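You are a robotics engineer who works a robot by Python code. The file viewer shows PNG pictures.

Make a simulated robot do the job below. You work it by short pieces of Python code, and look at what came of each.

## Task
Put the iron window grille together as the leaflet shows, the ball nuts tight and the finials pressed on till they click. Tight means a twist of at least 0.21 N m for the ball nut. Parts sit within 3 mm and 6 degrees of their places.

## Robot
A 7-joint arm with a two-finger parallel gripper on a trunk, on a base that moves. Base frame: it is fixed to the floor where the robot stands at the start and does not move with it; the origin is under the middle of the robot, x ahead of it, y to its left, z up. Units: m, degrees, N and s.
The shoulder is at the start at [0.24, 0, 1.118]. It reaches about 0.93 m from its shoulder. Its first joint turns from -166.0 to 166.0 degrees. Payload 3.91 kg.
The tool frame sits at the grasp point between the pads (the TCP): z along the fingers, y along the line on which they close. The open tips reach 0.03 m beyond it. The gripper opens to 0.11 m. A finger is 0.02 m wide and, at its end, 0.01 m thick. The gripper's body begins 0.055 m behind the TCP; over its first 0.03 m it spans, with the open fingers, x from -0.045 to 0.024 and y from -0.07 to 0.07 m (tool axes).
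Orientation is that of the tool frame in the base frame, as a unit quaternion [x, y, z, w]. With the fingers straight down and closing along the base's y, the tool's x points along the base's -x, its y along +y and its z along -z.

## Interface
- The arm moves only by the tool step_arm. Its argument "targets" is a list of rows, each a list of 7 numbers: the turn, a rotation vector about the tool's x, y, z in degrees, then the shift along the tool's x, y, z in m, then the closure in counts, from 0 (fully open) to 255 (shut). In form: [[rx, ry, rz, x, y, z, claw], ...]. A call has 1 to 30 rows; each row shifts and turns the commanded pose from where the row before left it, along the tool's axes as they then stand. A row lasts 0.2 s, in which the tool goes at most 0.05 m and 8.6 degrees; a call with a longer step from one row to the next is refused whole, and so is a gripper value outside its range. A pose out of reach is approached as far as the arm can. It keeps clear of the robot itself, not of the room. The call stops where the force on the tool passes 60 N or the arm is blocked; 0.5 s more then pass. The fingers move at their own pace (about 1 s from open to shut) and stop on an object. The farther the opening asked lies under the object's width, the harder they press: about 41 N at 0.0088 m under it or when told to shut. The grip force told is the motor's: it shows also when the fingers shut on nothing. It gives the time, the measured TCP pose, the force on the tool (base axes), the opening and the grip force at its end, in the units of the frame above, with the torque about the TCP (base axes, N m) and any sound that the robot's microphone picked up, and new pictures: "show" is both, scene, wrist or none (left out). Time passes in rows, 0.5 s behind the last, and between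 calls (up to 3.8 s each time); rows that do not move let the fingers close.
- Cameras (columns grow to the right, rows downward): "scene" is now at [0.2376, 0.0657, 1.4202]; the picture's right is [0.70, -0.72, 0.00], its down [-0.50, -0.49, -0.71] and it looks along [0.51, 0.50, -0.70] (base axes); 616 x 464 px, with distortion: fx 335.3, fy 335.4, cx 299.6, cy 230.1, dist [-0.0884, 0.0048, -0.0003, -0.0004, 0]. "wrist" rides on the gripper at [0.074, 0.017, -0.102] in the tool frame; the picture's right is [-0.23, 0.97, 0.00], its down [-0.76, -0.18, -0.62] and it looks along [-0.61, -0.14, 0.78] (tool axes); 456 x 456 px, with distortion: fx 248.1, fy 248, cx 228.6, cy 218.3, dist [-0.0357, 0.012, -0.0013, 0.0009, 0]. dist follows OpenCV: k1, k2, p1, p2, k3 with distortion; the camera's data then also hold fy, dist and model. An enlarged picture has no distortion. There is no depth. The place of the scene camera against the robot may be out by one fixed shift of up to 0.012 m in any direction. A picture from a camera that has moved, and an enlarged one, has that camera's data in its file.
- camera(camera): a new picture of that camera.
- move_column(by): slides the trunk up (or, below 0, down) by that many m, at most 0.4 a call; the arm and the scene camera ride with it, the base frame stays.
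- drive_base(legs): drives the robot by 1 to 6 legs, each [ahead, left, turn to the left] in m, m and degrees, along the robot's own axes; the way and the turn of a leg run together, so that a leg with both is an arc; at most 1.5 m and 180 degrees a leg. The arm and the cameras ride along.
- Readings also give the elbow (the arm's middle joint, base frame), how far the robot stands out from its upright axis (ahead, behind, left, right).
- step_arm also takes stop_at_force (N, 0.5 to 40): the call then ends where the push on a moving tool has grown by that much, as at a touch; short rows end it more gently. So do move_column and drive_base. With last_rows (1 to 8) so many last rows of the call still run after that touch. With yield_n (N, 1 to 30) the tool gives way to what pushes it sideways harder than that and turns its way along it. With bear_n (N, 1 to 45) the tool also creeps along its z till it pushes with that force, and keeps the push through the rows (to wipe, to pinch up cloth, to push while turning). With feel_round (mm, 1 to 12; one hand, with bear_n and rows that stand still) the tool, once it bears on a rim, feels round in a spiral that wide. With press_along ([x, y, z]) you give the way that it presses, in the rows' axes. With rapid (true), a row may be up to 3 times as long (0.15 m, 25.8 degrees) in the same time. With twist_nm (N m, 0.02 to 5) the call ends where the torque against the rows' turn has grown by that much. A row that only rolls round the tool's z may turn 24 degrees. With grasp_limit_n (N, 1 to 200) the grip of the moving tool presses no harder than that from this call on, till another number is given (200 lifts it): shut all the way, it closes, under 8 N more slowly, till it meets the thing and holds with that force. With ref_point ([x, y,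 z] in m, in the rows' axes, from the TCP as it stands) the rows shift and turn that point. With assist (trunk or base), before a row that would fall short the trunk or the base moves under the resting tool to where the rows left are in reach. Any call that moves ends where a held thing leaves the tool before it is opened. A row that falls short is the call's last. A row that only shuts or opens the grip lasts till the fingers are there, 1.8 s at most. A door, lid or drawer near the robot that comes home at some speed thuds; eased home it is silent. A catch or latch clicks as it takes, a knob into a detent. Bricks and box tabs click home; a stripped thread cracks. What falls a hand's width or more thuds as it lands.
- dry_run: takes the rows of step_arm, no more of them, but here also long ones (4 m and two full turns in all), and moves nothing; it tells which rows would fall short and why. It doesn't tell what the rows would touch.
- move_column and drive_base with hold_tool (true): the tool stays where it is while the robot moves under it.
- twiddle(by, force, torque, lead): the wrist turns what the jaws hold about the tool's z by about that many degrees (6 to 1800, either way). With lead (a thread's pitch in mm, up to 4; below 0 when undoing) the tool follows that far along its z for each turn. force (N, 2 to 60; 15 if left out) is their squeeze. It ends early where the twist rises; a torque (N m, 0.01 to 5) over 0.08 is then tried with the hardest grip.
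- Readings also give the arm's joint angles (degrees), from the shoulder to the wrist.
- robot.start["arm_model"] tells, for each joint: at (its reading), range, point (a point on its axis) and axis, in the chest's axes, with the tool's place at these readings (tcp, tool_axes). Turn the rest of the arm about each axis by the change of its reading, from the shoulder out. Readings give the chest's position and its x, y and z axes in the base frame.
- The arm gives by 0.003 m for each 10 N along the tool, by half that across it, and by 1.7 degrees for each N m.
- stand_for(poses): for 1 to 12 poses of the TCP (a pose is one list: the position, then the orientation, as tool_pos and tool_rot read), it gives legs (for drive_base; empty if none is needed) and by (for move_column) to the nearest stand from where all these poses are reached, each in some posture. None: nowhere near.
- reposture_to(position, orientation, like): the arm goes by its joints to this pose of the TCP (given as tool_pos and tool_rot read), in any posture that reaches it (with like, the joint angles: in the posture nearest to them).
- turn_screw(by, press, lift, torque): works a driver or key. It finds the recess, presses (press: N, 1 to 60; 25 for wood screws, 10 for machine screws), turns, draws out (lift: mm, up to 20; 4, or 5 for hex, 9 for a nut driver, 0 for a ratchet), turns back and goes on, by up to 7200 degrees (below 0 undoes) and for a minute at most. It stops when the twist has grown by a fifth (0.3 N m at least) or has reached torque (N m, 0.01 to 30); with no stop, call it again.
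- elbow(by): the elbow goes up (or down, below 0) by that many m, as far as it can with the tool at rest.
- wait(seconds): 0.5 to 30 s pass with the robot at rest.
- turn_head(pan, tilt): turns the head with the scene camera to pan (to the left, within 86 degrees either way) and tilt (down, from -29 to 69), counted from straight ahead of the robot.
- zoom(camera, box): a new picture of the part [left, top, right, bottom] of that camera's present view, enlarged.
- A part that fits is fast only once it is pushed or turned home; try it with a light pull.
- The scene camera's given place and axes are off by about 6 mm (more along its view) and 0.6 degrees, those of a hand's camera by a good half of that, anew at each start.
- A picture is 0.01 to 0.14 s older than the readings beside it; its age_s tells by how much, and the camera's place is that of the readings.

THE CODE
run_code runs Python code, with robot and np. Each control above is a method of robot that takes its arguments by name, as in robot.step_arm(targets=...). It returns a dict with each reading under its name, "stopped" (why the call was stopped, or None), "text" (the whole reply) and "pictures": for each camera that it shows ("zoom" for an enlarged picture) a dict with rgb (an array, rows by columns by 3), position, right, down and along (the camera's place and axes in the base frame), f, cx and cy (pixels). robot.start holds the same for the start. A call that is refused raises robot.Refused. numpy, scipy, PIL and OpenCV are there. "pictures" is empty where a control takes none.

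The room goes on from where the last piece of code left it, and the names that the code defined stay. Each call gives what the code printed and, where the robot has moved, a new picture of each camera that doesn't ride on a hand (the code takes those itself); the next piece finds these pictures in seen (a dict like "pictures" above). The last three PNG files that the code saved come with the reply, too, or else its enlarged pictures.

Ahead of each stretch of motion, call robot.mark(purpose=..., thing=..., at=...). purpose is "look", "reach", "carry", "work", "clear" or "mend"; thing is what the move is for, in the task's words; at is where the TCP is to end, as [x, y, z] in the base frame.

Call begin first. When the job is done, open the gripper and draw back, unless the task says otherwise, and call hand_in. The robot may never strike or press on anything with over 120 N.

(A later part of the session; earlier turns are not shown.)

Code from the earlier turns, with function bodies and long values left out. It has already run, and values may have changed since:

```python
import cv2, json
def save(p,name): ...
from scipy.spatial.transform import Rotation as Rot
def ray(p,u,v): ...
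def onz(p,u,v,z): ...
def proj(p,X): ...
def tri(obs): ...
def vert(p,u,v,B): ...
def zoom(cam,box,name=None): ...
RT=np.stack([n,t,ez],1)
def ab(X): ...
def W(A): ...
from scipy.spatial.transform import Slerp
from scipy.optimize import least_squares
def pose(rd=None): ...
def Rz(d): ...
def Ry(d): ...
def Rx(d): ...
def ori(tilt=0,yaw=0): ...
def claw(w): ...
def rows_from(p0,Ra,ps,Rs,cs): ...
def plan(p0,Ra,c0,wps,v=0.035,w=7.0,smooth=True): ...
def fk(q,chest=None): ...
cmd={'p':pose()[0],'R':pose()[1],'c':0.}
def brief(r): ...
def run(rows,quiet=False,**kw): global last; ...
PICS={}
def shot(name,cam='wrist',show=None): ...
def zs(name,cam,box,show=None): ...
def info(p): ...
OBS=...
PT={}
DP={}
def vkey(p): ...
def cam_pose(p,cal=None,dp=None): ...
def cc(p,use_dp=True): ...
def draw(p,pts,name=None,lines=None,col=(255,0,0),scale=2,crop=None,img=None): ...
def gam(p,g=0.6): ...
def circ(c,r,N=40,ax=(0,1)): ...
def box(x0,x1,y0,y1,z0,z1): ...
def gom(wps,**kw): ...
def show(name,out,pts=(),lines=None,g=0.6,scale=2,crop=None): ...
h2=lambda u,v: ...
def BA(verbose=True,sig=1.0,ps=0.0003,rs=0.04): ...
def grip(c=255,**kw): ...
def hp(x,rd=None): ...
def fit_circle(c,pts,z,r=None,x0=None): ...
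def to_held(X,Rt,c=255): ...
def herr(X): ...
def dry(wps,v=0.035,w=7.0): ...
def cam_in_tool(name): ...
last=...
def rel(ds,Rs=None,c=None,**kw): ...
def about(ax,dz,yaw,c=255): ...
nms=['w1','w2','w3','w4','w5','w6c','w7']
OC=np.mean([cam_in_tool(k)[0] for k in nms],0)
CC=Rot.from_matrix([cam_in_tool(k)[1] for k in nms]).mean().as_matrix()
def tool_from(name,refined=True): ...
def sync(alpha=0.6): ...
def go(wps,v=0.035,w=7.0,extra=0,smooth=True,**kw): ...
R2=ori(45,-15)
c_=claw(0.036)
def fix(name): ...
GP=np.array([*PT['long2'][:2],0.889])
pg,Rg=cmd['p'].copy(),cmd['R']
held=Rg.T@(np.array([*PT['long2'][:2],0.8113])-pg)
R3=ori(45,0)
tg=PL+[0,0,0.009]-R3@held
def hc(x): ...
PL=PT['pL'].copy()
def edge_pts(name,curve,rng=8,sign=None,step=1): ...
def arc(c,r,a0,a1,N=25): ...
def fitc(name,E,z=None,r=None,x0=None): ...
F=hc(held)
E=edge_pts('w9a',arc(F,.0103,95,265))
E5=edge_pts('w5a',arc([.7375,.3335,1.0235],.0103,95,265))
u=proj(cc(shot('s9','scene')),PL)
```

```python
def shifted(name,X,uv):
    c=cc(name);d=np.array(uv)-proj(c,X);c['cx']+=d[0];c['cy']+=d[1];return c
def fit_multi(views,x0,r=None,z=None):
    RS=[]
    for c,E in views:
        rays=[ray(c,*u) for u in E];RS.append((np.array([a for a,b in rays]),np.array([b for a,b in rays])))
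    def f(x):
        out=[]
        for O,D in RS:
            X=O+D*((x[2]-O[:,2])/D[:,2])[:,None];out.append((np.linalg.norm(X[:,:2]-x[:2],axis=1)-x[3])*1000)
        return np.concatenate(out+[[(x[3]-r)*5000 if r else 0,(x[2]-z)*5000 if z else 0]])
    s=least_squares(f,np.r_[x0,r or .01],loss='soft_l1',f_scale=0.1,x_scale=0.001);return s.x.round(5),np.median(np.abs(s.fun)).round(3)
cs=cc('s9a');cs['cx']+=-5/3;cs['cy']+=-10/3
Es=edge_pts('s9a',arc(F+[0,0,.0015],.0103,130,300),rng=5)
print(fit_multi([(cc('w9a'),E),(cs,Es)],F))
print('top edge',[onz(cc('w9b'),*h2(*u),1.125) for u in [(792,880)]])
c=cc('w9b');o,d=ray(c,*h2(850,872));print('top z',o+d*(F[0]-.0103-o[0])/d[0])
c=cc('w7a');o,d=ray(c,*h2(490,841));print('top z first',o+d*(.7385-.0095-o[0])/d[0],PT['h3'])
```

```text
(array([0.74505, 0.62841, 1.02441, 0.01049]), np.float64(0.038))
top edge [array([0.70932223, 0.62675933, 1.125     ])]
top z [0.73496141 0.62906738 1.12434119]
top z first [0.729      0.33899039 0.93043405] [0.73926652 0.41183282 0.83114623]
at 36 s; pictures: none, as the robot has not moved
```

```python
held=cmd['R'].T@(np.array([0.74505,0.62841,1.02441])-cmd['p'])
d=PL-hc(held);d[2]=0
r=rel([d+[0,0,-0.008],d+[0,0,-0.034]],v=0.005,stop_at_force=8);e=herr(PL)
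if not r['stopped']:
    r=rel([[0,0,0.841-hc(held)[2]]],v=0.02);e=herr(PL)
    r=rel([[0,0,-0.016]],v=0.004,stop_at_force=6);e=herr(PL)
zs('w10a','wrist',[110,10,340,260]);show('w10a','z1.png',[],[circ([*PL[:2],z],.0105) for z in (0.831,0.931)],scale=1)
```

```text
t 37.4 p [0.7365 0.629  1.0765] cmd-p mm [ 0.7 -0.7 -0.1] deg [ 0.09 -0.    0.24] F [-0.1 -1.1 -1. ] M [-0.1  -0.03  0.  ] open 0.0191 grip 41.0 stop None
   q [16.1, 109.9, -84.7, 120.6, -113.6, 96.3, -75.7] elbow [0.649 0.273 1.242] chest z 1.1192
    ["joints allow a turn about the tool's z of: [260.0, -100.0]"]
   held at [0.7443 0.6281 0.9905] err mm [ 0.7 -0.5 23.7]
t 39.3 p [0.7363 0.6277 0.9271] cmd-p mm [ 0.9  0.6 -0.1] deg [-0.14  0.19  0.25] F [-3.2 -4.2  2. ] M [ 0.05 -0.15 -0.04] open 0.0191 grip 41.1 stop None
   q [12.3, 99.4, -103.2, 122.8, -131.1, 91.9, -65.0] elbow [0.67  0.291 1.169] chest z 1.1196
    ["joints allow a turn about the tool's z of: [270.0, -120.0]"]
   held at [0.7444 0.6271 0.8411] err mm [  0.6   0.4 173.1]
t 40.9 p [0.7364 0.6281 0.9168] cmd-p mm [ 0.7  0.2 -0. ] deg [-0.08  0.18  0.39] F [-3.7 -5.6  0. ] M [-0.01 -0.14 -0.03] open 0.0191 grip 40.9 stop stopped in row 5: the force on the tool changed by as much as was asked; the commanded pose now lies on the row's line, as far along as the tool got
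   q [11.9, 98.8, -104.5, 122.5, -132.2, 91.5, -64.2] elbow [0.675 0.293 1.165] chest z 1.1195
    ["joints allow a turn about the tool's z of: [270.0, -120.0]", "stopped in row 5: the force on the tool changed by as much as was asked; the commanded pose now lies on the row's line, as far along as the tool got"]
   held at [0.7445 0.6274 0.8308] err mm [5.000e-01 1.000e-01 1.834e+02]
at 41 s; pictures: scene, z1.png
```

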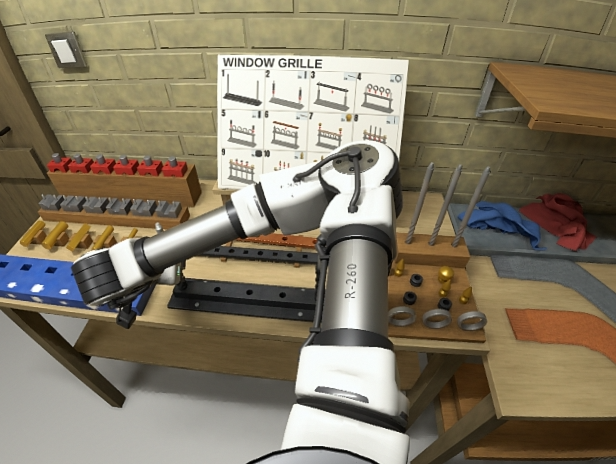

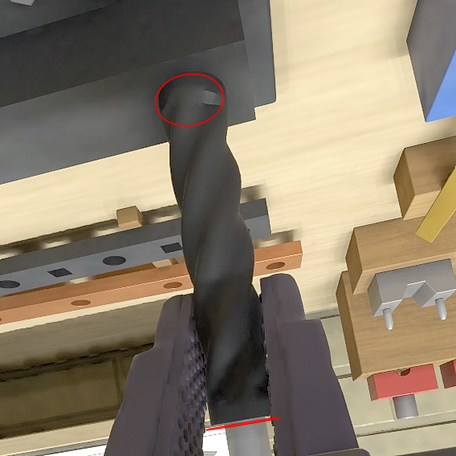

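```python
robot.mark(purpose='clear',thing='second long sleeve',at=W(cmd['p']+[0,0,0.135]).tolist())
r=grip(claw(0.040))
RC=np.mean([PT[k] for k in ('r1','r2','r3','r4','r5')],0);dv=PT['r1']-PT['r5'];yawr=-np.degrees(np.arctan2(dv[0],dv[1]));print(RC,yawr,np.linalg.norm(dv))
dv=PT['pL']-PT['pR'];yawp=-np.degrees(np.arctan2(dv[0],dv[1]));print(yawp,np.linalg.norm(dv))
robot.mark(purpose='reach',thing='black rail',at=W(RC+[0,0,0.015]).tolist())
c_=claw(0.046)
r=go([(cmd['p']+[0,0,0.133],cmd['R'],c_),([0.785,0.55,1.068],ori(27,-33),c_),([0.845,0.488,1.0],ori(6,-78),c_),([*RC[:2],0.925],ori(0,-90+yawr),c_)],w=8)
def clear_forearm(rd=None,dz=0):
    J=fk((rd or last)['joint angles'],rd)[2]
    for nm,X in (('pR',PT['pR']),('pL',PT['pL']),('bar1',np.array([.893,.135,1.07]))):
        s=np.linspace(0,1,50)[:,None];L=J[3]*(1-s)+J[5]*s;L[:,2]+=dz
        D=L-X;D[:,2]=np.maximum(D[:,2],0);print('   forearm axis to',nm,np.linalg.norm(D,axis=1).min().round(3),end='')
    print()
clear_forearm();clear_forearm(dz=-0.09)
shot('w11',show='w.png')
```

```text
t 42.9 p [0.7364 0.6281 0.9168] cmd-p mm [ 0.7  0.2 -0. ] deg [-0.14  0.19  0.25] F [ 0.5 -0.6 -0.3] M [ 0.01 -0.    0.01] open 0.04 grip 0.0 stop None
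   q [12.0, 98.8, -104.5, 122.6, -132.2, 91.4, -64.3] elbow [0.673 0.293 1.163] chest z 1.1195
    ['mean force: [-0.01, -0.16, -0.1]', "joints allow a turn about the tool's z of: [270.0, -120.0]"]
[0.86130792 0.47900551 0.82057612] -1.4105908510878085 0.29205831750001915
-1.2746947948028018 0.2922440622386659
t 47.3 p [0.8624 0.478  0.9239] cmd-p mm [-1.1  1.   1.1] deg [ 0.11 -0.35 -0.15] F [-0.3  0.5  0.1] M [0.   0.01 0.  ] open 0.046 grip 0.0 stop None
   q [29.2, 93.3, -91.8, 88.2, -86.4, 88.5, -30.0] elbow [0.648 0.19  1.138] chest z 1.1193
    ["joints allow a turn about the tool's z of: [200.0, -140.0]"]
   forearm axis to pR 0.122   forearm axis to pL 0.222   forearm axis to bar1 0.24
   forearm axis to pR 0.034   forearm axis to pL 0.191   forearm axis to bar1 0.23
at 47 s; pictures: scene, w.png
```

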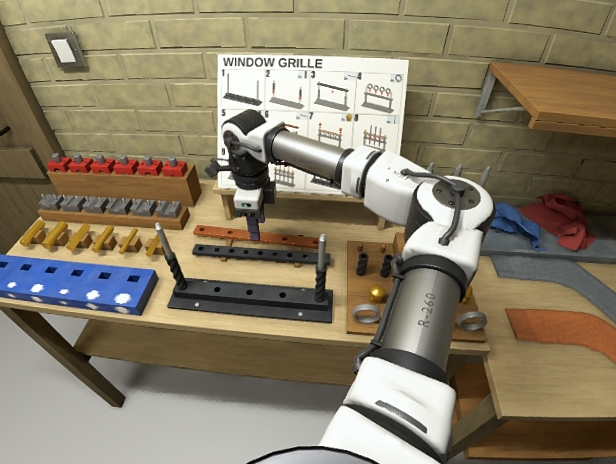

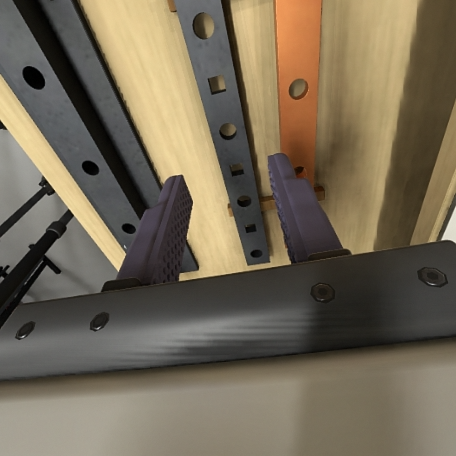

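```python
zs('w11a','wrist',[165,0,325,160]);show('w11a','z1.png',[PT[k] for k in ('r2','sq2','r3','c3')])
zs('w11b','wrist',[180,140,320,280]);show('w11b','z2.png',[PT[k] for k in ('sq3','r4','sq4','r5','c4')])
zs('w11c','wrist',[0,50,190,250]);show('w11c','z3.png',[PT[k] for k in ('h1','h2','h3')])
```

```text
at 47 s; pictures: z1.png, z2.png, z3.png
```

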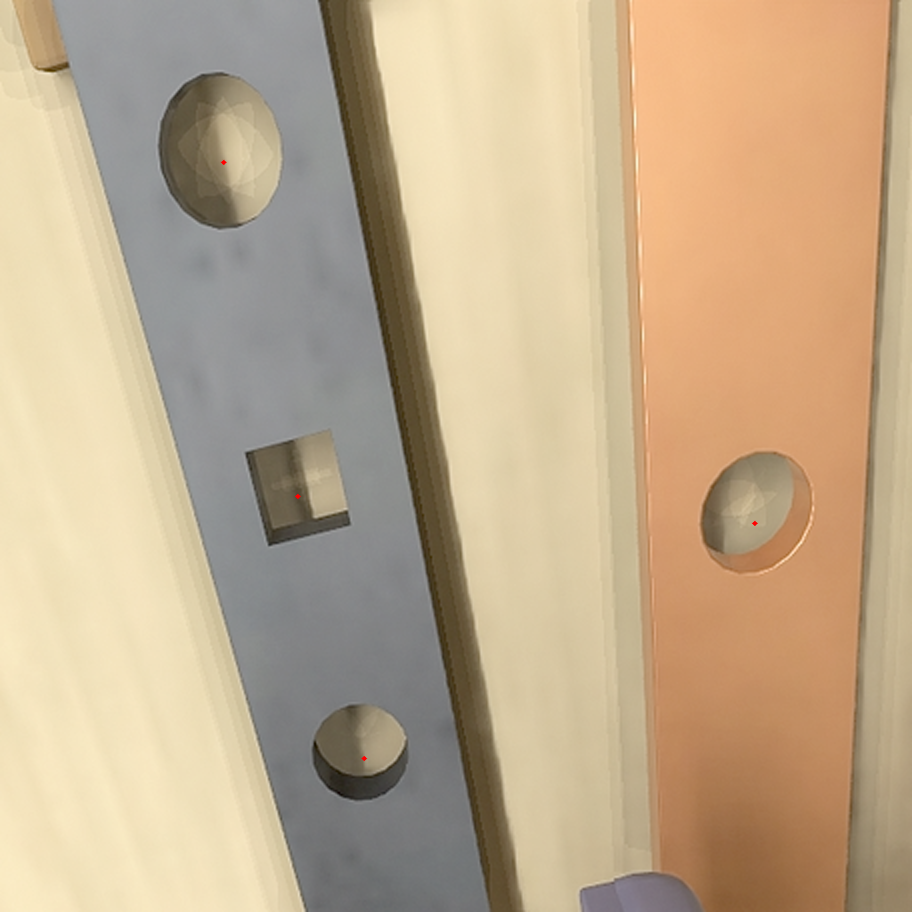

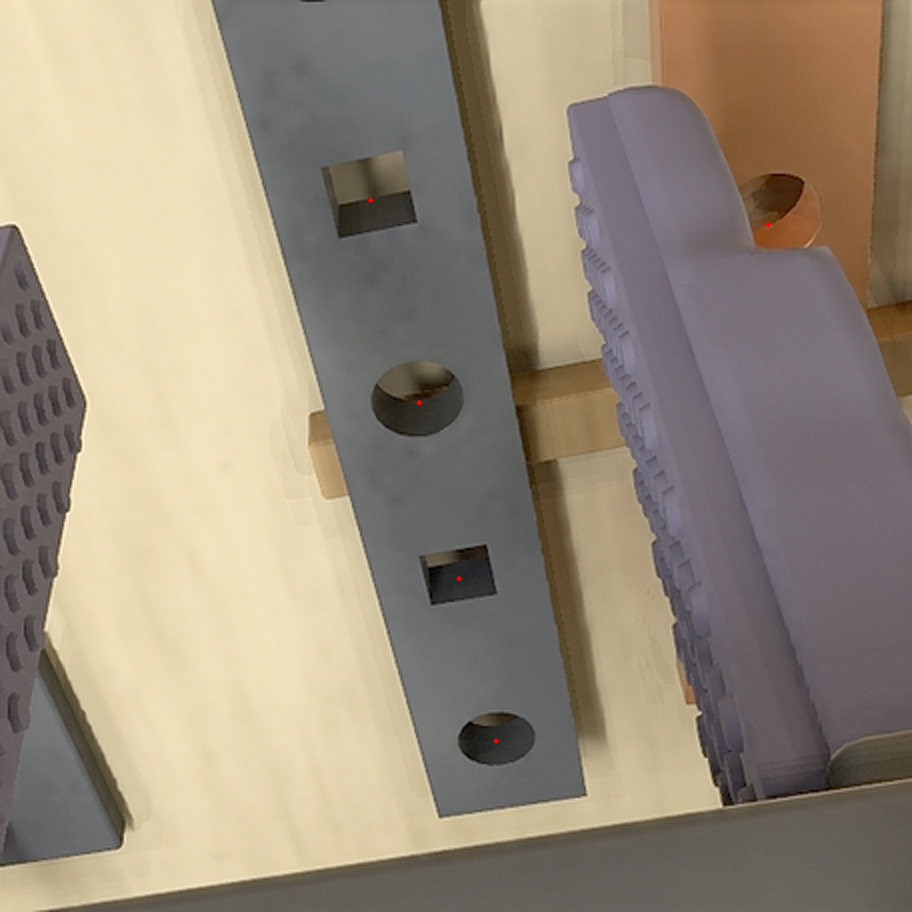

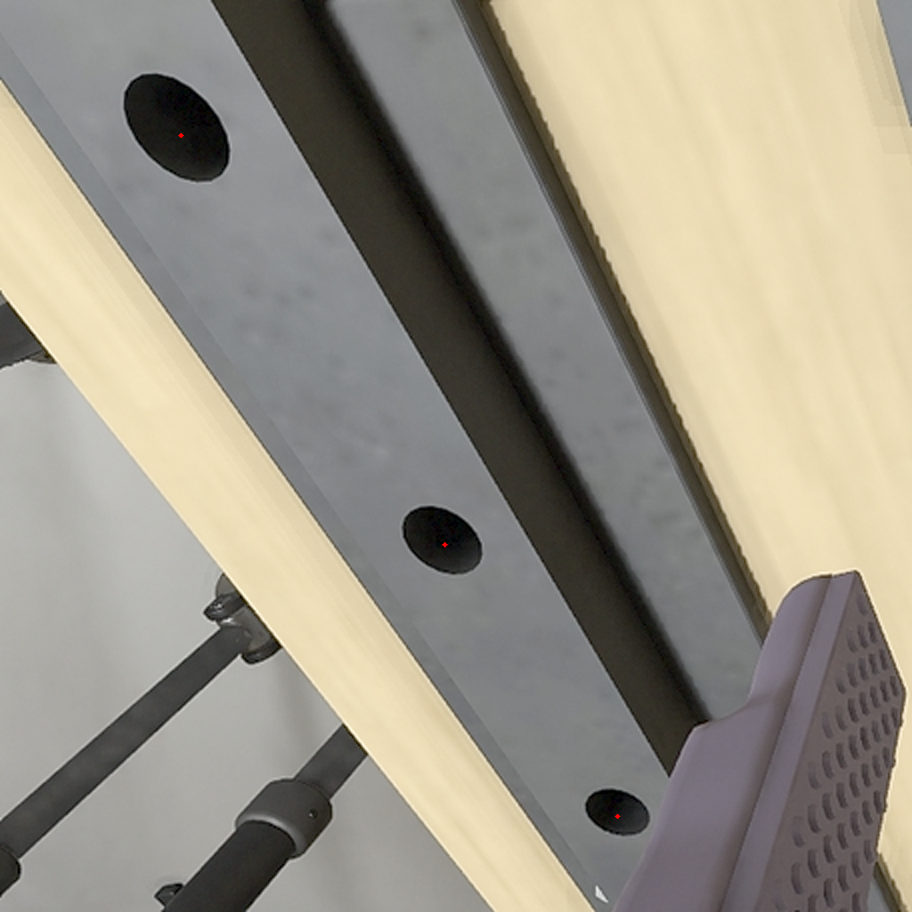

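```python
def auto_hole(name,k,uv,r=.0065,rng=4):
    c=cc(name);z=PT[k][2];X=onz(c,*uv,z)
    for it in range(2):
        E=edge_pts(name,arc(X,r,0,350,36),rng=rng);x,e=fitc(name,E,z=z,x0=X);X=np.array([x[0],x[1],z]);r=x[2];rng=2.5
    u=proj(c,X);print('  ',name,k,'r',r,'res',e,'du',(u-uv).round(1));OBS.setdefault(name,{})[k]=tuple(u)
OBS['w11a']=dict(sq2=h2(299.5,488.7));OBS['w11b']=dict(sq3=h2(369.8,194.8),sq4=h2(458.3,575.6))
for nm,k,uv in [('w11a','r2',(221,151)),('w11a','r3',(360.5,752.5)),('w11a','c3',(757,514)),('w11b','r4',(417.5,399)),('w11b','r5',(496.5,739)),('w11c','h1',(177,128)),('w11c','h2',(442,540)),('w11c','h3',(616,812))]:
    auto_hole(nm,k,np.array(h2(*uv)))
BA(['pL','pR','r1','r2','r3','r4','r5','sq1','sq2','sq3','sq4','h1','h2','h3','c1','c3','c5'],ps=0.0006,rs=0.05);fix('w11a')
zr=PT['r3'][2]
print([onz(cc('w11a'),*h2(*u),zr).round(4) for u in [(246,453),(332,430),(351,524),(269,545),(172,430),(398,420)]])
print([onz(cc('w11b'),*h2(*u),zr).round(4) for u in [(440,817),(585,796)]])
print([onz(cc('w11a'),*h2(*u),zr).round(4) for u in [(648,450),(873,450)]])
# rail thickness and table height from the side view
c=cc('w7a');A=onz(c,*h2(572,392),zr);print(A,vert(c,*h2(566,357),A))
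c=cc('w3c');A=onz(c,146,161,PT['c5'][2]);print(A,vert(c,133,102,A))
```

```text
w11a r2 r 0.00695 res 0.038 du [-0.8  0.8]
   w11a r3 r 0.00694 res 0.027 du [-0.5  0.2]
   w11a c3 r 0.00713 res 0.043 du [-0.8 -0.3]
   w11b r4 r 0.00696 res 0.049 du [-0.4  0. ]
   w11b r5 r 0.00691 res 0.043 du [-0.3 -0.2]
   w11c h1 r 0.00711 res 0.024 du [-0.1  0.5]
   w11c h2 r 0.0071 res 0.054 du [-0.   0.3]
   w11c h3 r 0.00705 res 0.052 du [0.6 0.2]
rms px 0.54 worst [(('w2d', 'fin1'), [-3.8, -0.5]), (('wz', 'col1'), [0.6, 2.9]), (('wz', 'col2'), [0.3, 2.8]), (('z2', 'short1'), [-0.4, 2.4]), (('w3a', -1, 1), [2.0, -0.0])]
wrist [-0.4 -0.9  8.2] [-0.09  0.12  0.11] sd [0.3 0.7 0.5] [0.08 0.06 0.07] fin [ 9.4  1.  29. ]
scene [-0.   2.5  3.4] [ 0.75 -0.    0.72] [ 1.1 -2.4 -4. ] max dp 0.00083
pL [0.745  0.6276 1.0144] [1.  0.5 1. ]
pR [0.7386 0.3354 1.0137] [0.9 0.4 0.9]
r1 [0.8649 0.6253 0.8209] [1.  0.8 1.3]
r2 [0.8629 0.549  0.8211] [0.6 0.5 0.9]
r3 [0.8613 0.4791 0.8209] [0.6 0.5 0.9]
r4 [0.8597 0.4092 0.8208] [0.6 0.5 0.9]
r5 [0.8578 0.3333 0.8206] [0.6 0.4 0.9]
sq1 [0.8651 0.5856 0.8197] [1.  0.7 1.3]
sq2 [0.8621 0.5142 0.8209] [0.6 0.5 0.9]
sq3 [0.8605 0.4442 0.8208] [0.6 0.5 0.9]
sq4 [0.8588 0.3731 0.8208] [0.6 0.4 0.9]
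h1 [0.743  0.5518 0.8311] [0.6 0.5 0.9]
h2 [0.7413 0.4819 0.8309] [0.6 0.5 0.9]
h3 [0.7396 0.412  0.8309] [0.6 0.5 0.9]
c1 [0.9306 0.6419 0.8213] [1.1 0.7 1.2]
c3 [0.9189 0.4966 0.821 ] [0.6 0.5 0.9]
c5 [0.9069 0.3511 0.8207] [0.7 0.4 0.9]
   fix mm [ 0.7 -1.2 -0.1] vs reading [-0.4 -0.2  1. ] [-0.09  0.4   0.3 ]
[array([0.8567, 0.5197, 0.8209]), array([0.868 , 0.5194, 0.8209]), array([0.8676, 0.5085, 0.8209]), array([0.8565, 0.5087, 0.8209]), array([0.8485, 0.5244, 0.8209]), array([0.8763, 0.5184, 0.8209])]
[array([0.8438, 0.3149, 0.8209]), array([0.871 , 0.3142, 0.8209])]
[array([0.9062, 0.5074, 0.8209]), array([0.9338, 0.5004, 0.8209])]
[0.84390742 0.3152251  0.82086559] [0.84397127 0.31538716 0.81147193]
[0.89160703 0.33315502 0.82065266] [0.89154458 0.33329222 0.81101339]
at 47 s; pictures: none, as the robot has not moved
```

```python
last=robot.elbow(by=0.08);brief(last);clear_forearm()
sync(0.4)
RC=PT['r3'].copy();Rr=ori(0,-91.38)
r=go([([*RC[:2],0.88],Rr,c_),([*RC[:2],0.8375],Rr,c_)],v=0.02);clear_forearm()
shot('w12',show='w.png')
zs('w12a','wrist',[120,0,330,260]);show('w12a','z1.png',[PT[k] for k in ('r2','sq2','r3','sq3')])
```

```text
t 48.4 p [0.8618 0.4778 0.9234] cmd-p mm [0.2 0.  1.5] deg [0.04 0.21 0.47] F [-0.3 -1.2  0. ] M [-0.04  0.02 -0.04] open 0.046 grip 0.0 stop None
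   q [26.8, 107.8, -107.6, 88.4, -70.9, 74.0, -32.4] elbow [0.639 0.206 1.219] chest z 1.1192
   forearm axis to pR 0.159   forearm axis to pL 0.222   forearm axis to bar1 0.27
t 49.9 p [0.8617 0.4807 0.8374] cmd-p mm [-0.4 -1.7  0.1] deg [0.15 0.39 0.36] F [ 0.3 -0.4  0.5] M [-0.02 -0.   -0.02] open 0.046 grip 0.1 stop None
   q [24.5, 100.7, -113.5, 87.3, -77.6, 67.5, -30.4] elbow [0.654 0.217 1.174] chest z 1.1193
    ["joints allow a turn about the tool's z of: [210.0, -140.0]"]
   forearm axis to pR 0.095   forearm axis to pL 0.188   forearm axis to bar1 0.248
at 50 s; pictures: scene, w.png, z1.png
```

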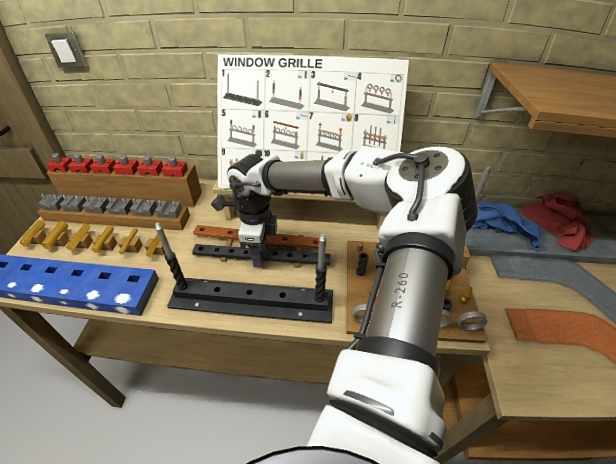

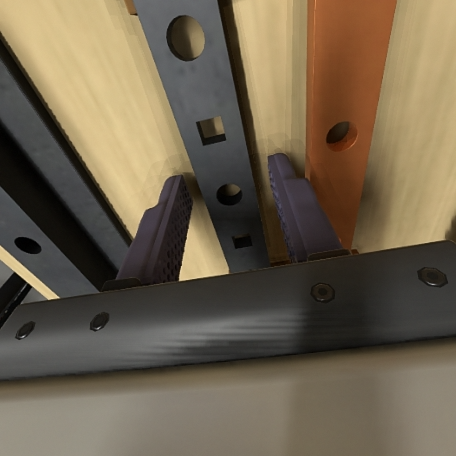

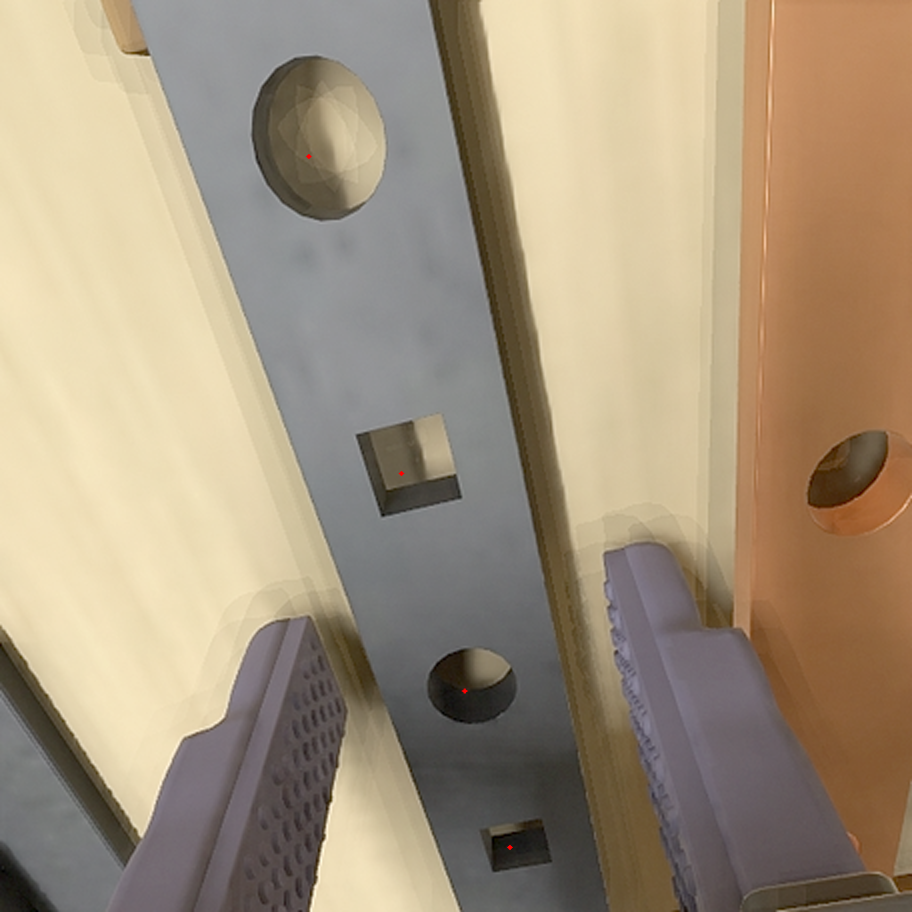

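```python
r=grip(255)
pg=cmd['p'].copy();PL=PT['pL'].copy();PR=PT['pR'].copy();PC=(PL+PR)/2;Rp=ori(0,-91.27)
tg=np.array([PC[0],PC[1]+0.001,PC[2]+0.007+0.0265])
robot.mark(purpose='carry',thing='black rail',at=W([PC[0],PC[1],0.9575]).tolist())
r=go([(pg+[0,0,0.04],Rr,255),([0.84,0.48,0.99],Rr,255),([0.785,0.4815,1.062],Rp,255),(tg,Rp,255)],v=0.03,extra=1);clear_forearm()
sync(1.0)
shot('w13',show='w.png')
zs('w13a','wrist',[120,0,330,260]);show('w13a','z1.png',[PT[k] for k in ('h1','h2','h3','c3','c2')])
zs('w13b','wrist',[60,0,430,200]);show('w13b','z2.png',[PT[k] for k in ('h1','h2','h3','c1','c2','c3','c4','c5','screwL','screwR')])
```

```text
t 50.6 p [0.8618 0.4808 0.8373] cmd-p mm [-0.4 -1.8  0.2] deg [0.15 0.39 0.2 ] F [1.2 0.5 0.4] M [-0.   -0.04 -0.01] open 0.0278 grip 40.8 stop None
   q [24.5, 100.7, -113.5, 87.3, -77.6, 67.4, -30.4] elbow [0.654 0.217 1.174] chest z 1.1193
    ['mean force: [0.48, 0.0, -0.09]', "joints allow a turn about the tool's z of: [210.0, -140.0]"]
t 53.1 p [0.7406 0.4831 1.0466] cmd-p mm [ 1.2 -0.6  1. ] deg [0.15 0.39 0.31] F [-0.2  0.4 -6. ] M [ 0.01  0.01 -0.03] open 0.0278 grip 40.9 stop None
   q [38.5, 108.5, -82.6, 110.6, -70.5, 90.2, -15.2] elbow [0.603 0.149 1.236] chest z 1.1192
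    ["joints allow a turn about the tool's z of: [190.0, -160.0]"]
   forearm axis to pR 0.238   forearm axis to pL 0.276   forearm axis to bar1 0.322
at 53 s; pictures: scene, w.png, z1.png, z2.png
```

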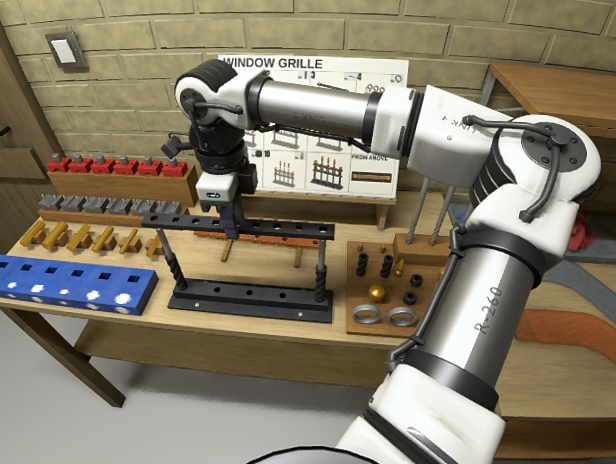

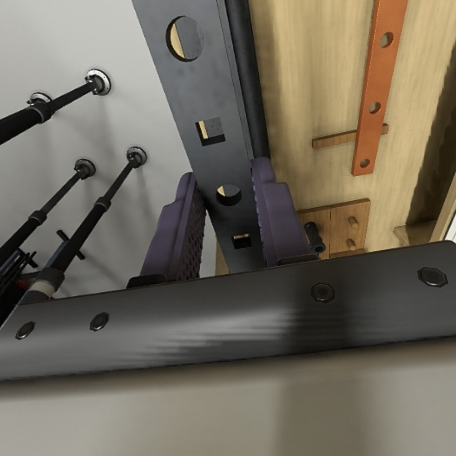

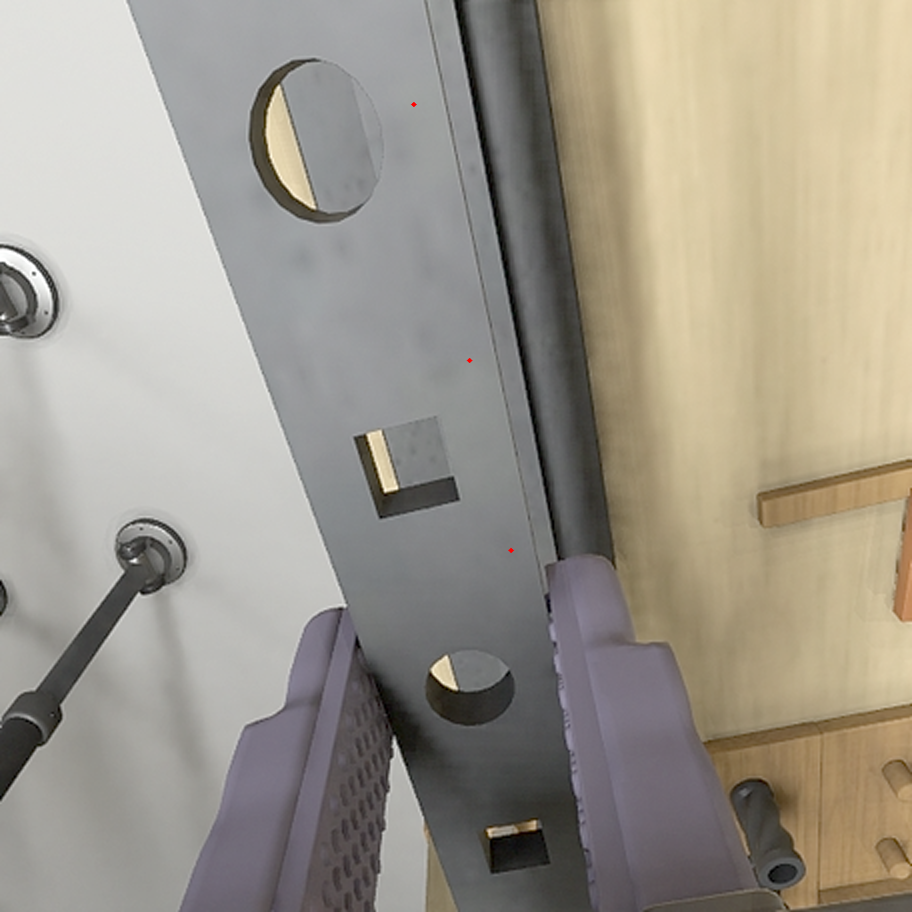

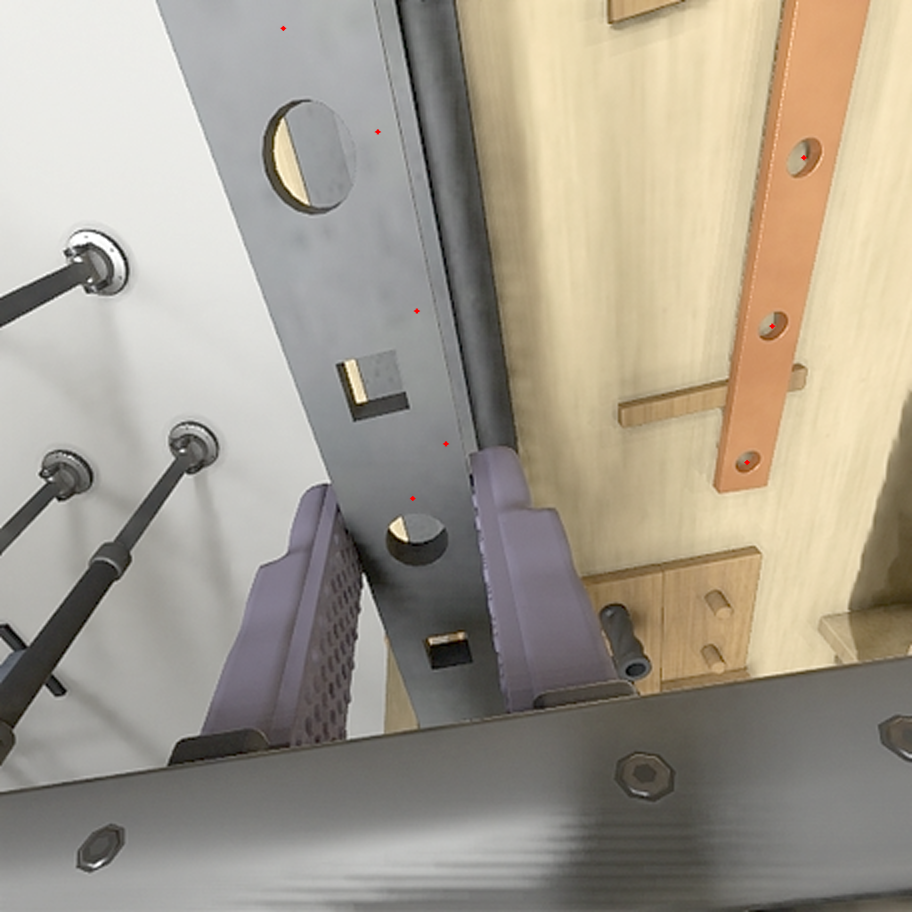

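```python
zs('s13a','scene',[130,195,235,320]);zs('s13b','scene',[245,205,350,325])
RS={'r1':.146,'sq1':.106,'r2':.070,'sq2':.035,'r3':0,'sq3':-.035,'r4':-.070,'sq4':-.106,'r5':-.146}
c0=np.array([cmd['p'][0],cmd['p'][1]-.001,cmd['p'][2]-.0165]);ux=-cmd['R'][:,0]*-1
pts=[c0+ux*s for s in RS.values()]+[PT[k] for k in ('pL','pR','h1','h2','h3','screwL','screwR')]
show('s13a','z1.png',pts,scale=2);show('s13b','z2.png',pts,scale=2)
```

```text
at 53 s; pictures: z1.png, z2.png
```

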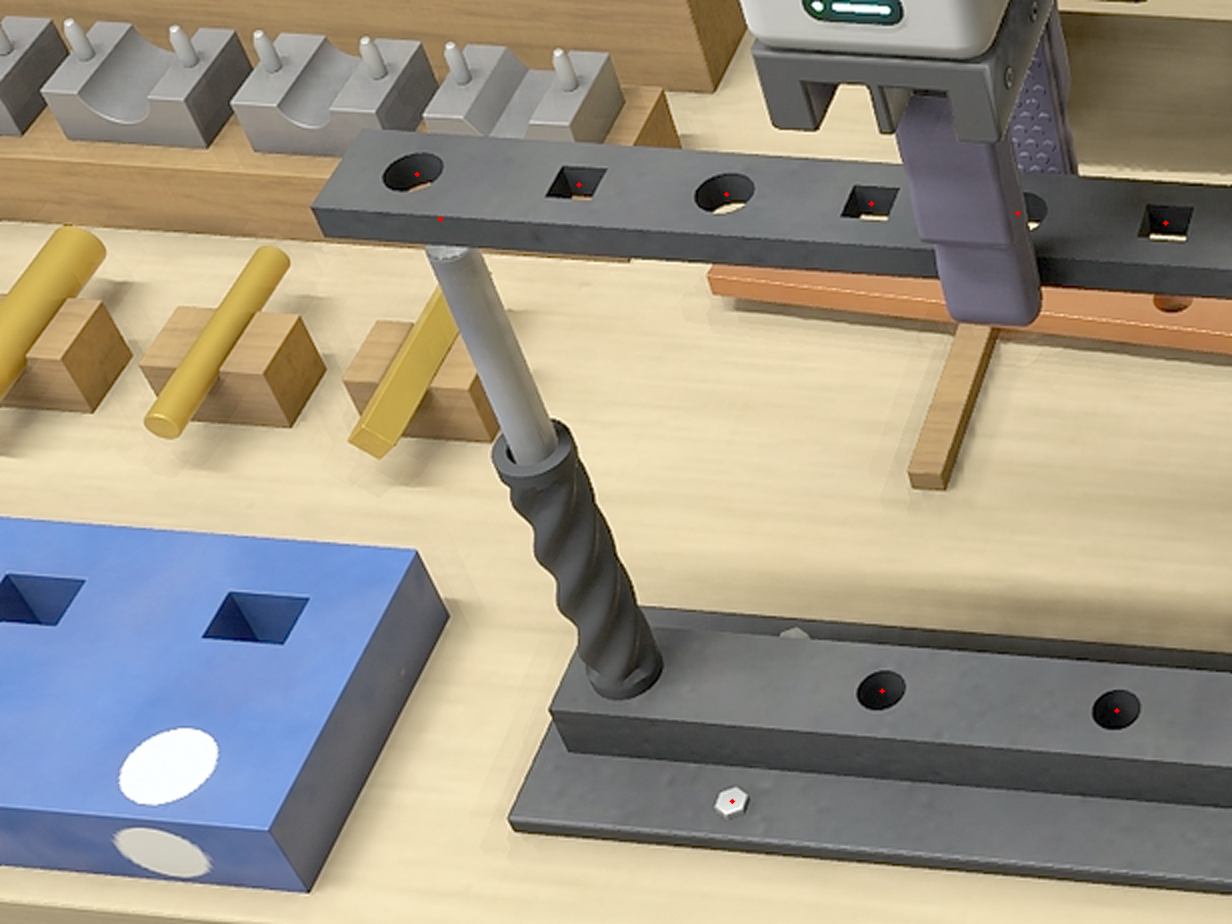

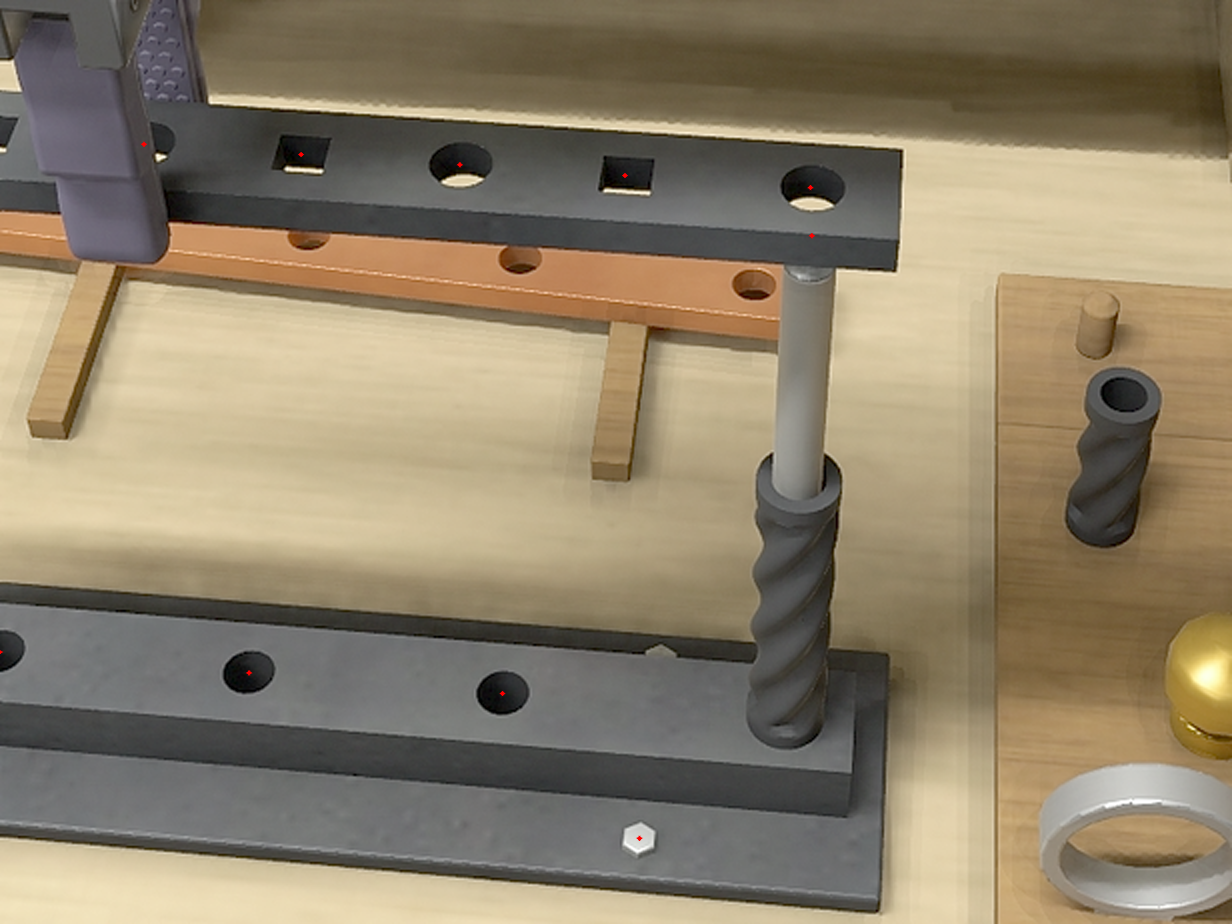

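```python
H=lambda d:{k:h2(*v) for k,v in d.items()}
OBS['s13a']=H(dict(h1=(881,690),h2=(1116.5,709.5),screwL=(731,801)))
OBS['s13b']=H(dict(h2=(249,671.5),h3=(502.5,692.5),screwR=(639,838),c5=(754,284.5),c4=(520,259),short1=(1123.5,394.5)))
OBS['w13b']=H(dict(c3=(803.5,157.5),c4=(773,325.5),c5=(748,461.5)));OBS['w13a']=H(dict(short1=(783,872)))
BA(['pL','pR'],ps=0.0006,rs=0.05);fix('w13a');PL=PT['pL'].copy();PR=PT['pR'].copy()
def fit_rail(views,c0,yaw0=-1.3):
    def pts(x,ks): 
        u=Rz(x[3])@np.array([0,np.cos(np.radians(x[4])),np.sin(np.radians(x[4]))]);return np.array([x[:3]+u*RS[k] for k in ks])
    def f(x): return np.concatenate([(proj(cc(nm),pts(x,o)).reshape(-1,2)-np.array(list(o.values()))).ravel() for nm,o in views.items()])
    s=least_squares(f,np.r_[c0,yaw0,0],x_scale=[.001]*3+[.3,.3]);print('rail',s.x.round(4),'rms',np.sqrt((s.fun**2).mean()).round(2),'sd',(np.sqrt(np.diag(np.linalg.inv(s.jac.T@s.jac)))*[1000,1000,1000,1,1]).round(2))
    return s.x,pts(s.x,['r1','r5'])
x,ends=fit_rail({'s13a':H(dict(r1=(413,172),sq1=(576.5,183),r2=(724.5,192.5),sq2=(870,202.5),sq3=(1166.5,223))),'s13b':H(dict(sq3=(302,154),r4=(461,164.5),sq4=(626.5,175.5),r5=(812.5,188))),'w13a':H(dict(r2=(316.5,142),sq2=(408.5,469.3),r3=(470.5,688),sq3=(515.5,846.8)))},c0)
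print((PL-ends[0])*1000,(PR-ends[1])*1000)
```

```text
rms px 0.52 worst [(('w2d', 'fin1'), [-3.9, -0.5]), (('wz', 'col1'), [0.6, 2.9]), (('wz', 'col2'), [0.3, 2.9]), (('z2', 'short1'), [-0.2, 2.5]), (('w3a', -1, 1), [2.0, -0.0])]
wrist [-0.4 -0.9  8.4] [-0.1   0.11  0.11] sd [0.3 0.7 0.5] [0.07 0.06 0.07] fin [ 9.4  0.9 29. ]
scene [-0.1  2.6  3.4] [ 0.76 -0.01  0.71] [ 1.3 -2.5 -4.2] max dp 0.00082
pL [0.7452 0.6276 1.0143] [1.  0.5 1. ]
pR [0.7388 0.3354 1.0136] [0.8 0.4 0.9]
   fix mm [-0.3  0.2 -0.1] vs reading [-0.4  0.4 -0.2] [0.03 0.08 0.09]
rail [ 0.74    0.4819  1.0305 -1.2715  0.2611] rms 0.22 sd [0.15 0.1  0.2  0.15 0.17]
[  1.97729888  -0.26635957 -16.85905457] [  2.05735406  -0.5159477  -16.21473368]
at 53 s; pictures: none, as the robot has not moved
```

```python
held=cmd['R'].T@(x[:3]-cmd['p'])   # middle of the rail's top face
d=np.array([0.0020,-0.0004,0])
r=rel([d+[0,0,-0.005],d+[0,0,-0.030]],v=0.004,stop_at_force=3.5);e=herr((PL+PR)/2)
if not r['stopped']:
    r=rel([[0,0,0.950-hc(held)[2]]],v=0.012);e=herr((PL+PR)/2)
```

```text
t 55.1 p [0.7433 0.4842 1.0159] cmd-p mm [-1.1 -1.1  0.5] deg [0.05 0.15 0.34] F [-0.8 -0.2 -5.7] M [-0.02  0.01  0.  ] open 0.0278 grip 40.9 stop None
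   q [38.3, 106.5, -85.6, 111.8, -73.4, 87.8, -14.7] elbow [0.608 0.148 1.224] chest z 1.1192
    ["joints allow a turn about the tool's z of: [190.0, -160.0]"]
   held at [0.7431 0.4826 1.0001] err mm [-1.1 -1.1 13.9]
t 56.6 p [0.744  0.4822 0.9647] cmd-p mm [-1.8  0.9  1.2] deg [ 0.03 -0.01  0.18] F [-0.4  0.4 -5.8] M [ 0.01 -0.01 -0.02] open 0.0278 grip 40.9 stop None
   q [37.9, 103.2, -90.9, 113.4, -78.5, 84.0, -13.7] elbow [0.616 0.147 1.199] chest z 1.1192
    ["joints allow a turn about the tool's z of: [190.0, -160.0]"]
   held at [0.7437 0.4806 0.9489] err mm [-1.7  0.9 65.1]
at 57 s; pictures: scene
```

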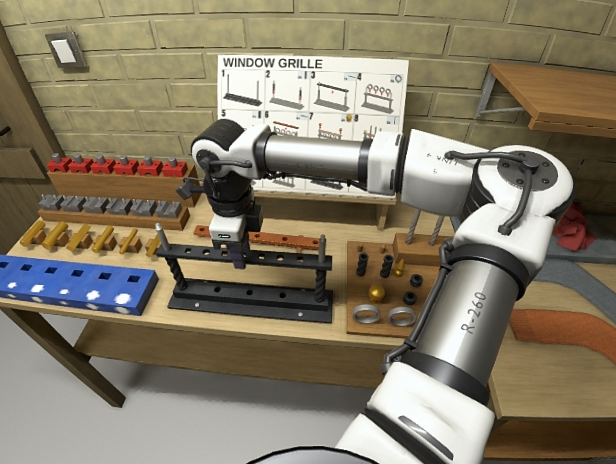

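```python
r=rel([[-0.0006,0,-0.004],[-0.0006,0,-0.016]],v=0.003,stop_at_force=6);e=herr((PL+PR)/2)
zs('s14a','scene',[140,215,345,335]);show('s14a','z1.png',[],scale=1)
def ringlines(c,Ro=.027,Ri=.021,wd=.014,yaw=-1.3):
    L=[]
    for s in(-1,1):
        for r_ in(Ro,Ri): L.append(np.array(c)+(Rz(yaw)@circ([s*wd/2,0,0],r_,ax=(1,2)).T).T)
    return L
RG=[[0.7,0.2425,0.84],[0.6985,0.173,0.84],[0.697,0.1035,0.84],[0.6955,0.034,0.84]]
L=sum([ringlines(c) for c in RG],[])
show('s4a','z2.png',[],L,scale=2,crop=(0,280,616,462));show('w2d','z3.png',[],L,scale=2,crop=(0,0,456,260))
```

```text
t 58.3 p [0.745  0.4823 0.9569] cmd-p mm [-3.3  0.8  0. ] deg [0.05 0.15 0.18] F [-0.6 -0.5 -6.8] M [ 0.03 -0.04  0.01] open 0.0278 grip 40.9 stop stopped in row 6: the force on the tool changed by as much as was asked; the commanded pose now lies on the row's line, as far along as the tool got
   q [37.7, 102.6, -91.9, 113.5, -79.4, 83.3, -13.6] elbow [0.616 0.143 1.197] chest z 1.1191
    ["joints allow a turn about the tool's z of: [190.0, -160.0]", "stopped in row 6: the force on the tool changed by as much as was asked; the commanded pose now lies on the row's line, as far along as the tool got"]
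   held at [0.7448 0.4807 0.9411] err mm [-2.8  0.8 72.9]
at 58 s; pictures: scene, z1.png, z2.png, z3.png
```

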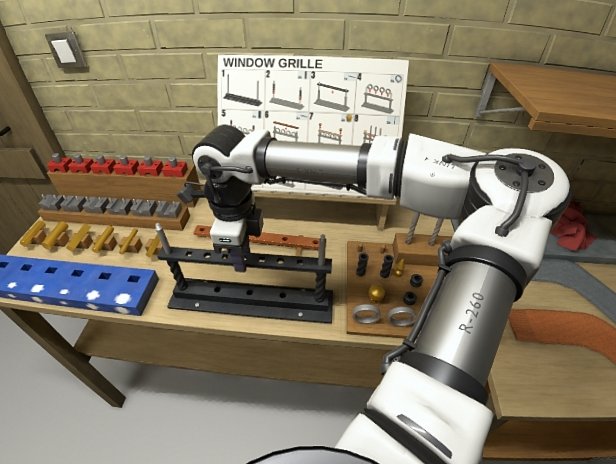

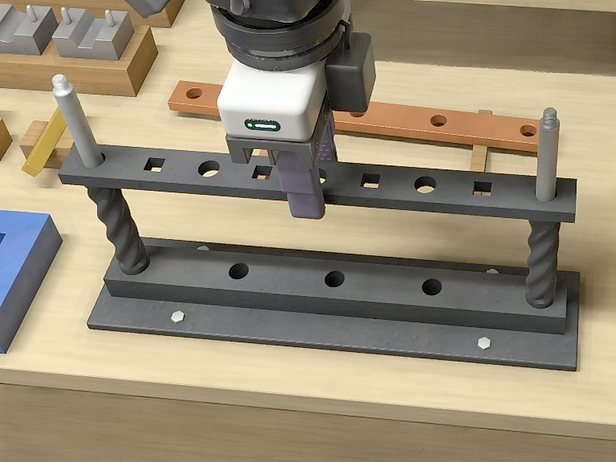

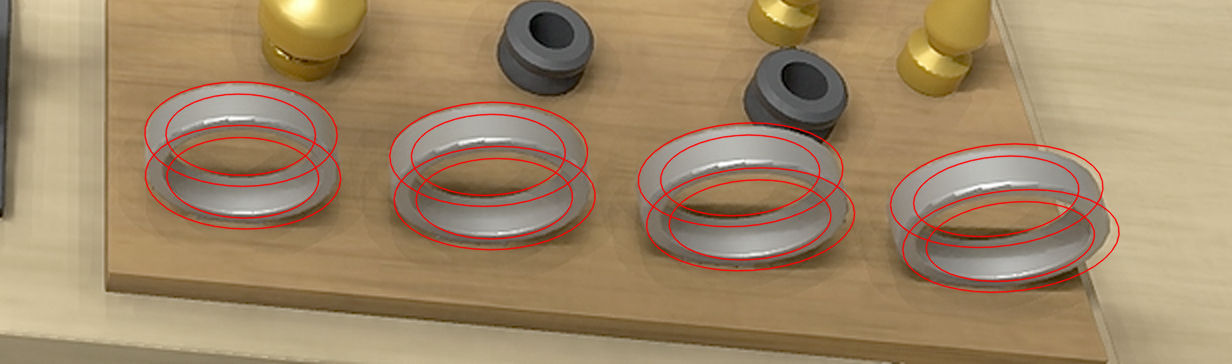

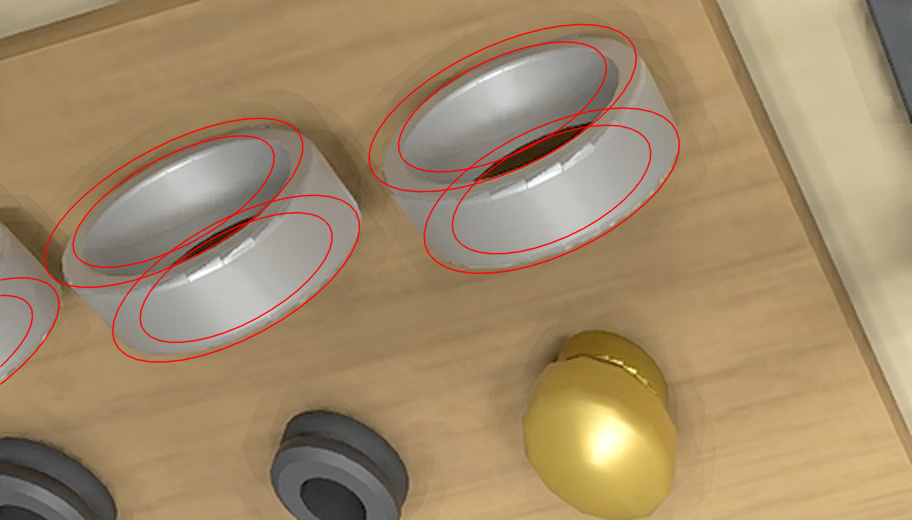

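```python
robot.mark(purpose='clear',thing='black rail',at=W(cmd['p']+[0,0,0.09]).tolist())
r=grip(claw(0.040));sync(0.6)
RR=ori(-25,-91.3);ZR=RR[:,2];print(ZR)
RG=[np.array(x) for x in [[0.7005,0.2422,0.84],[0.6988,0.1732,0.84],[0.697,0.1042,0.84],[0.6953,0.0352,0.84]]]
def ring_tcp(c): return c+[0,0,0.022]-0.016*ZR
robot.mark(purpose='reach',thing='ring',at=W(ring_tcp(RG[0])).tolist())
c_=claw(0.030)
r=go([(cmd['p']+[0,0,0.05],cmd['R'],claw(0.04)),([0.732,0.41,1.07],ori(-10,-91.3),c_),([0.712,0.30,1.068],ori(-22,-91.3),c_),([0.702,0.238,1.01],RR,c_),(ring_tcp(RG[0])+[0,0,0.05],RR,c_)]);clear_forearm()
sync(1.0)
shot('w15',show='w.png')
zs('s15a','scene',[140,215,345,335])
def zat(name,cam,X,half,out=None,pts=(),lines=None,**kw):
    shot('_'+cam,cam);u=proj(cc('_'+cam),X);hh=half*(0.75 if cam=='scene' else 1);Wd,Ht=(616,464) if cam=='scene' else (456,456)
    u0=np.clip(u[0],half,Wd-half);v0=np.clip(u[1],hh,Ht-hh)
    zs(name,cam,[u0-half,v0-hh,u0+half,v0+hh])
    if out: show(name,out,pts,lines,**kw)
RD=dict(Ro=.026,Ri=.021,wd=.014)
zat('w15a','wrist',RG[0],75,'z1.png',[],sum([ringlines(c,**RD) for c in RG],[]))
zat('s15b','scene',(RG[0]+RG[1])/2,55,'z2.png',[],sum([ringlines(c,**RD) for c in RG],[]))
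```

```text
t 59.0 p [0.7442 0.4851 0.9559] cmd-p mm [-2.6 -2.   1. ] deg [0.05 0.15 0.18] F [-0.1 -0.3  0.6] M [0.03 0.   0.  ] open 0.0396 grip 0.1 stop None
   q [37.5, 102.6, -92.0, 113.4, -79.5, 83.3, -13.5] elbow [0.617 0.146 1.194] chest z 1.1193
    ['mean force: [-0.14, -0.45, -1.0]', "joints allow a turn about the tool's z of: [190.0, -160.0]"]
[ 0.00958808  0.42250948 -0.90630779]
t 62.1 p [0.7014 0.2359 0.9245] cmd-p mm [-1.1 -0.5  2. ] deg [-0.24 -0.28 -0.28] F [-0.9  0.1  0.7] M [ 0.03  0.02 -0.02] open 0.0298 grip 0.2 stop None
   q [84.7, 78.4, -84.6, 118.9, -76.9, 85.9, -54.8] elbow [ 0.385 -0.018  1.051] chest z 1.1193
    ["joints allow a turn about the tool's z of: [240.0, -120.0]"]
   forearm axis to pR 0.213   forearm axis to pL 0.49   forearm axis to bar1 0.197
at 62 s; pictures: scene, w.png, z1.png, z2.png
```

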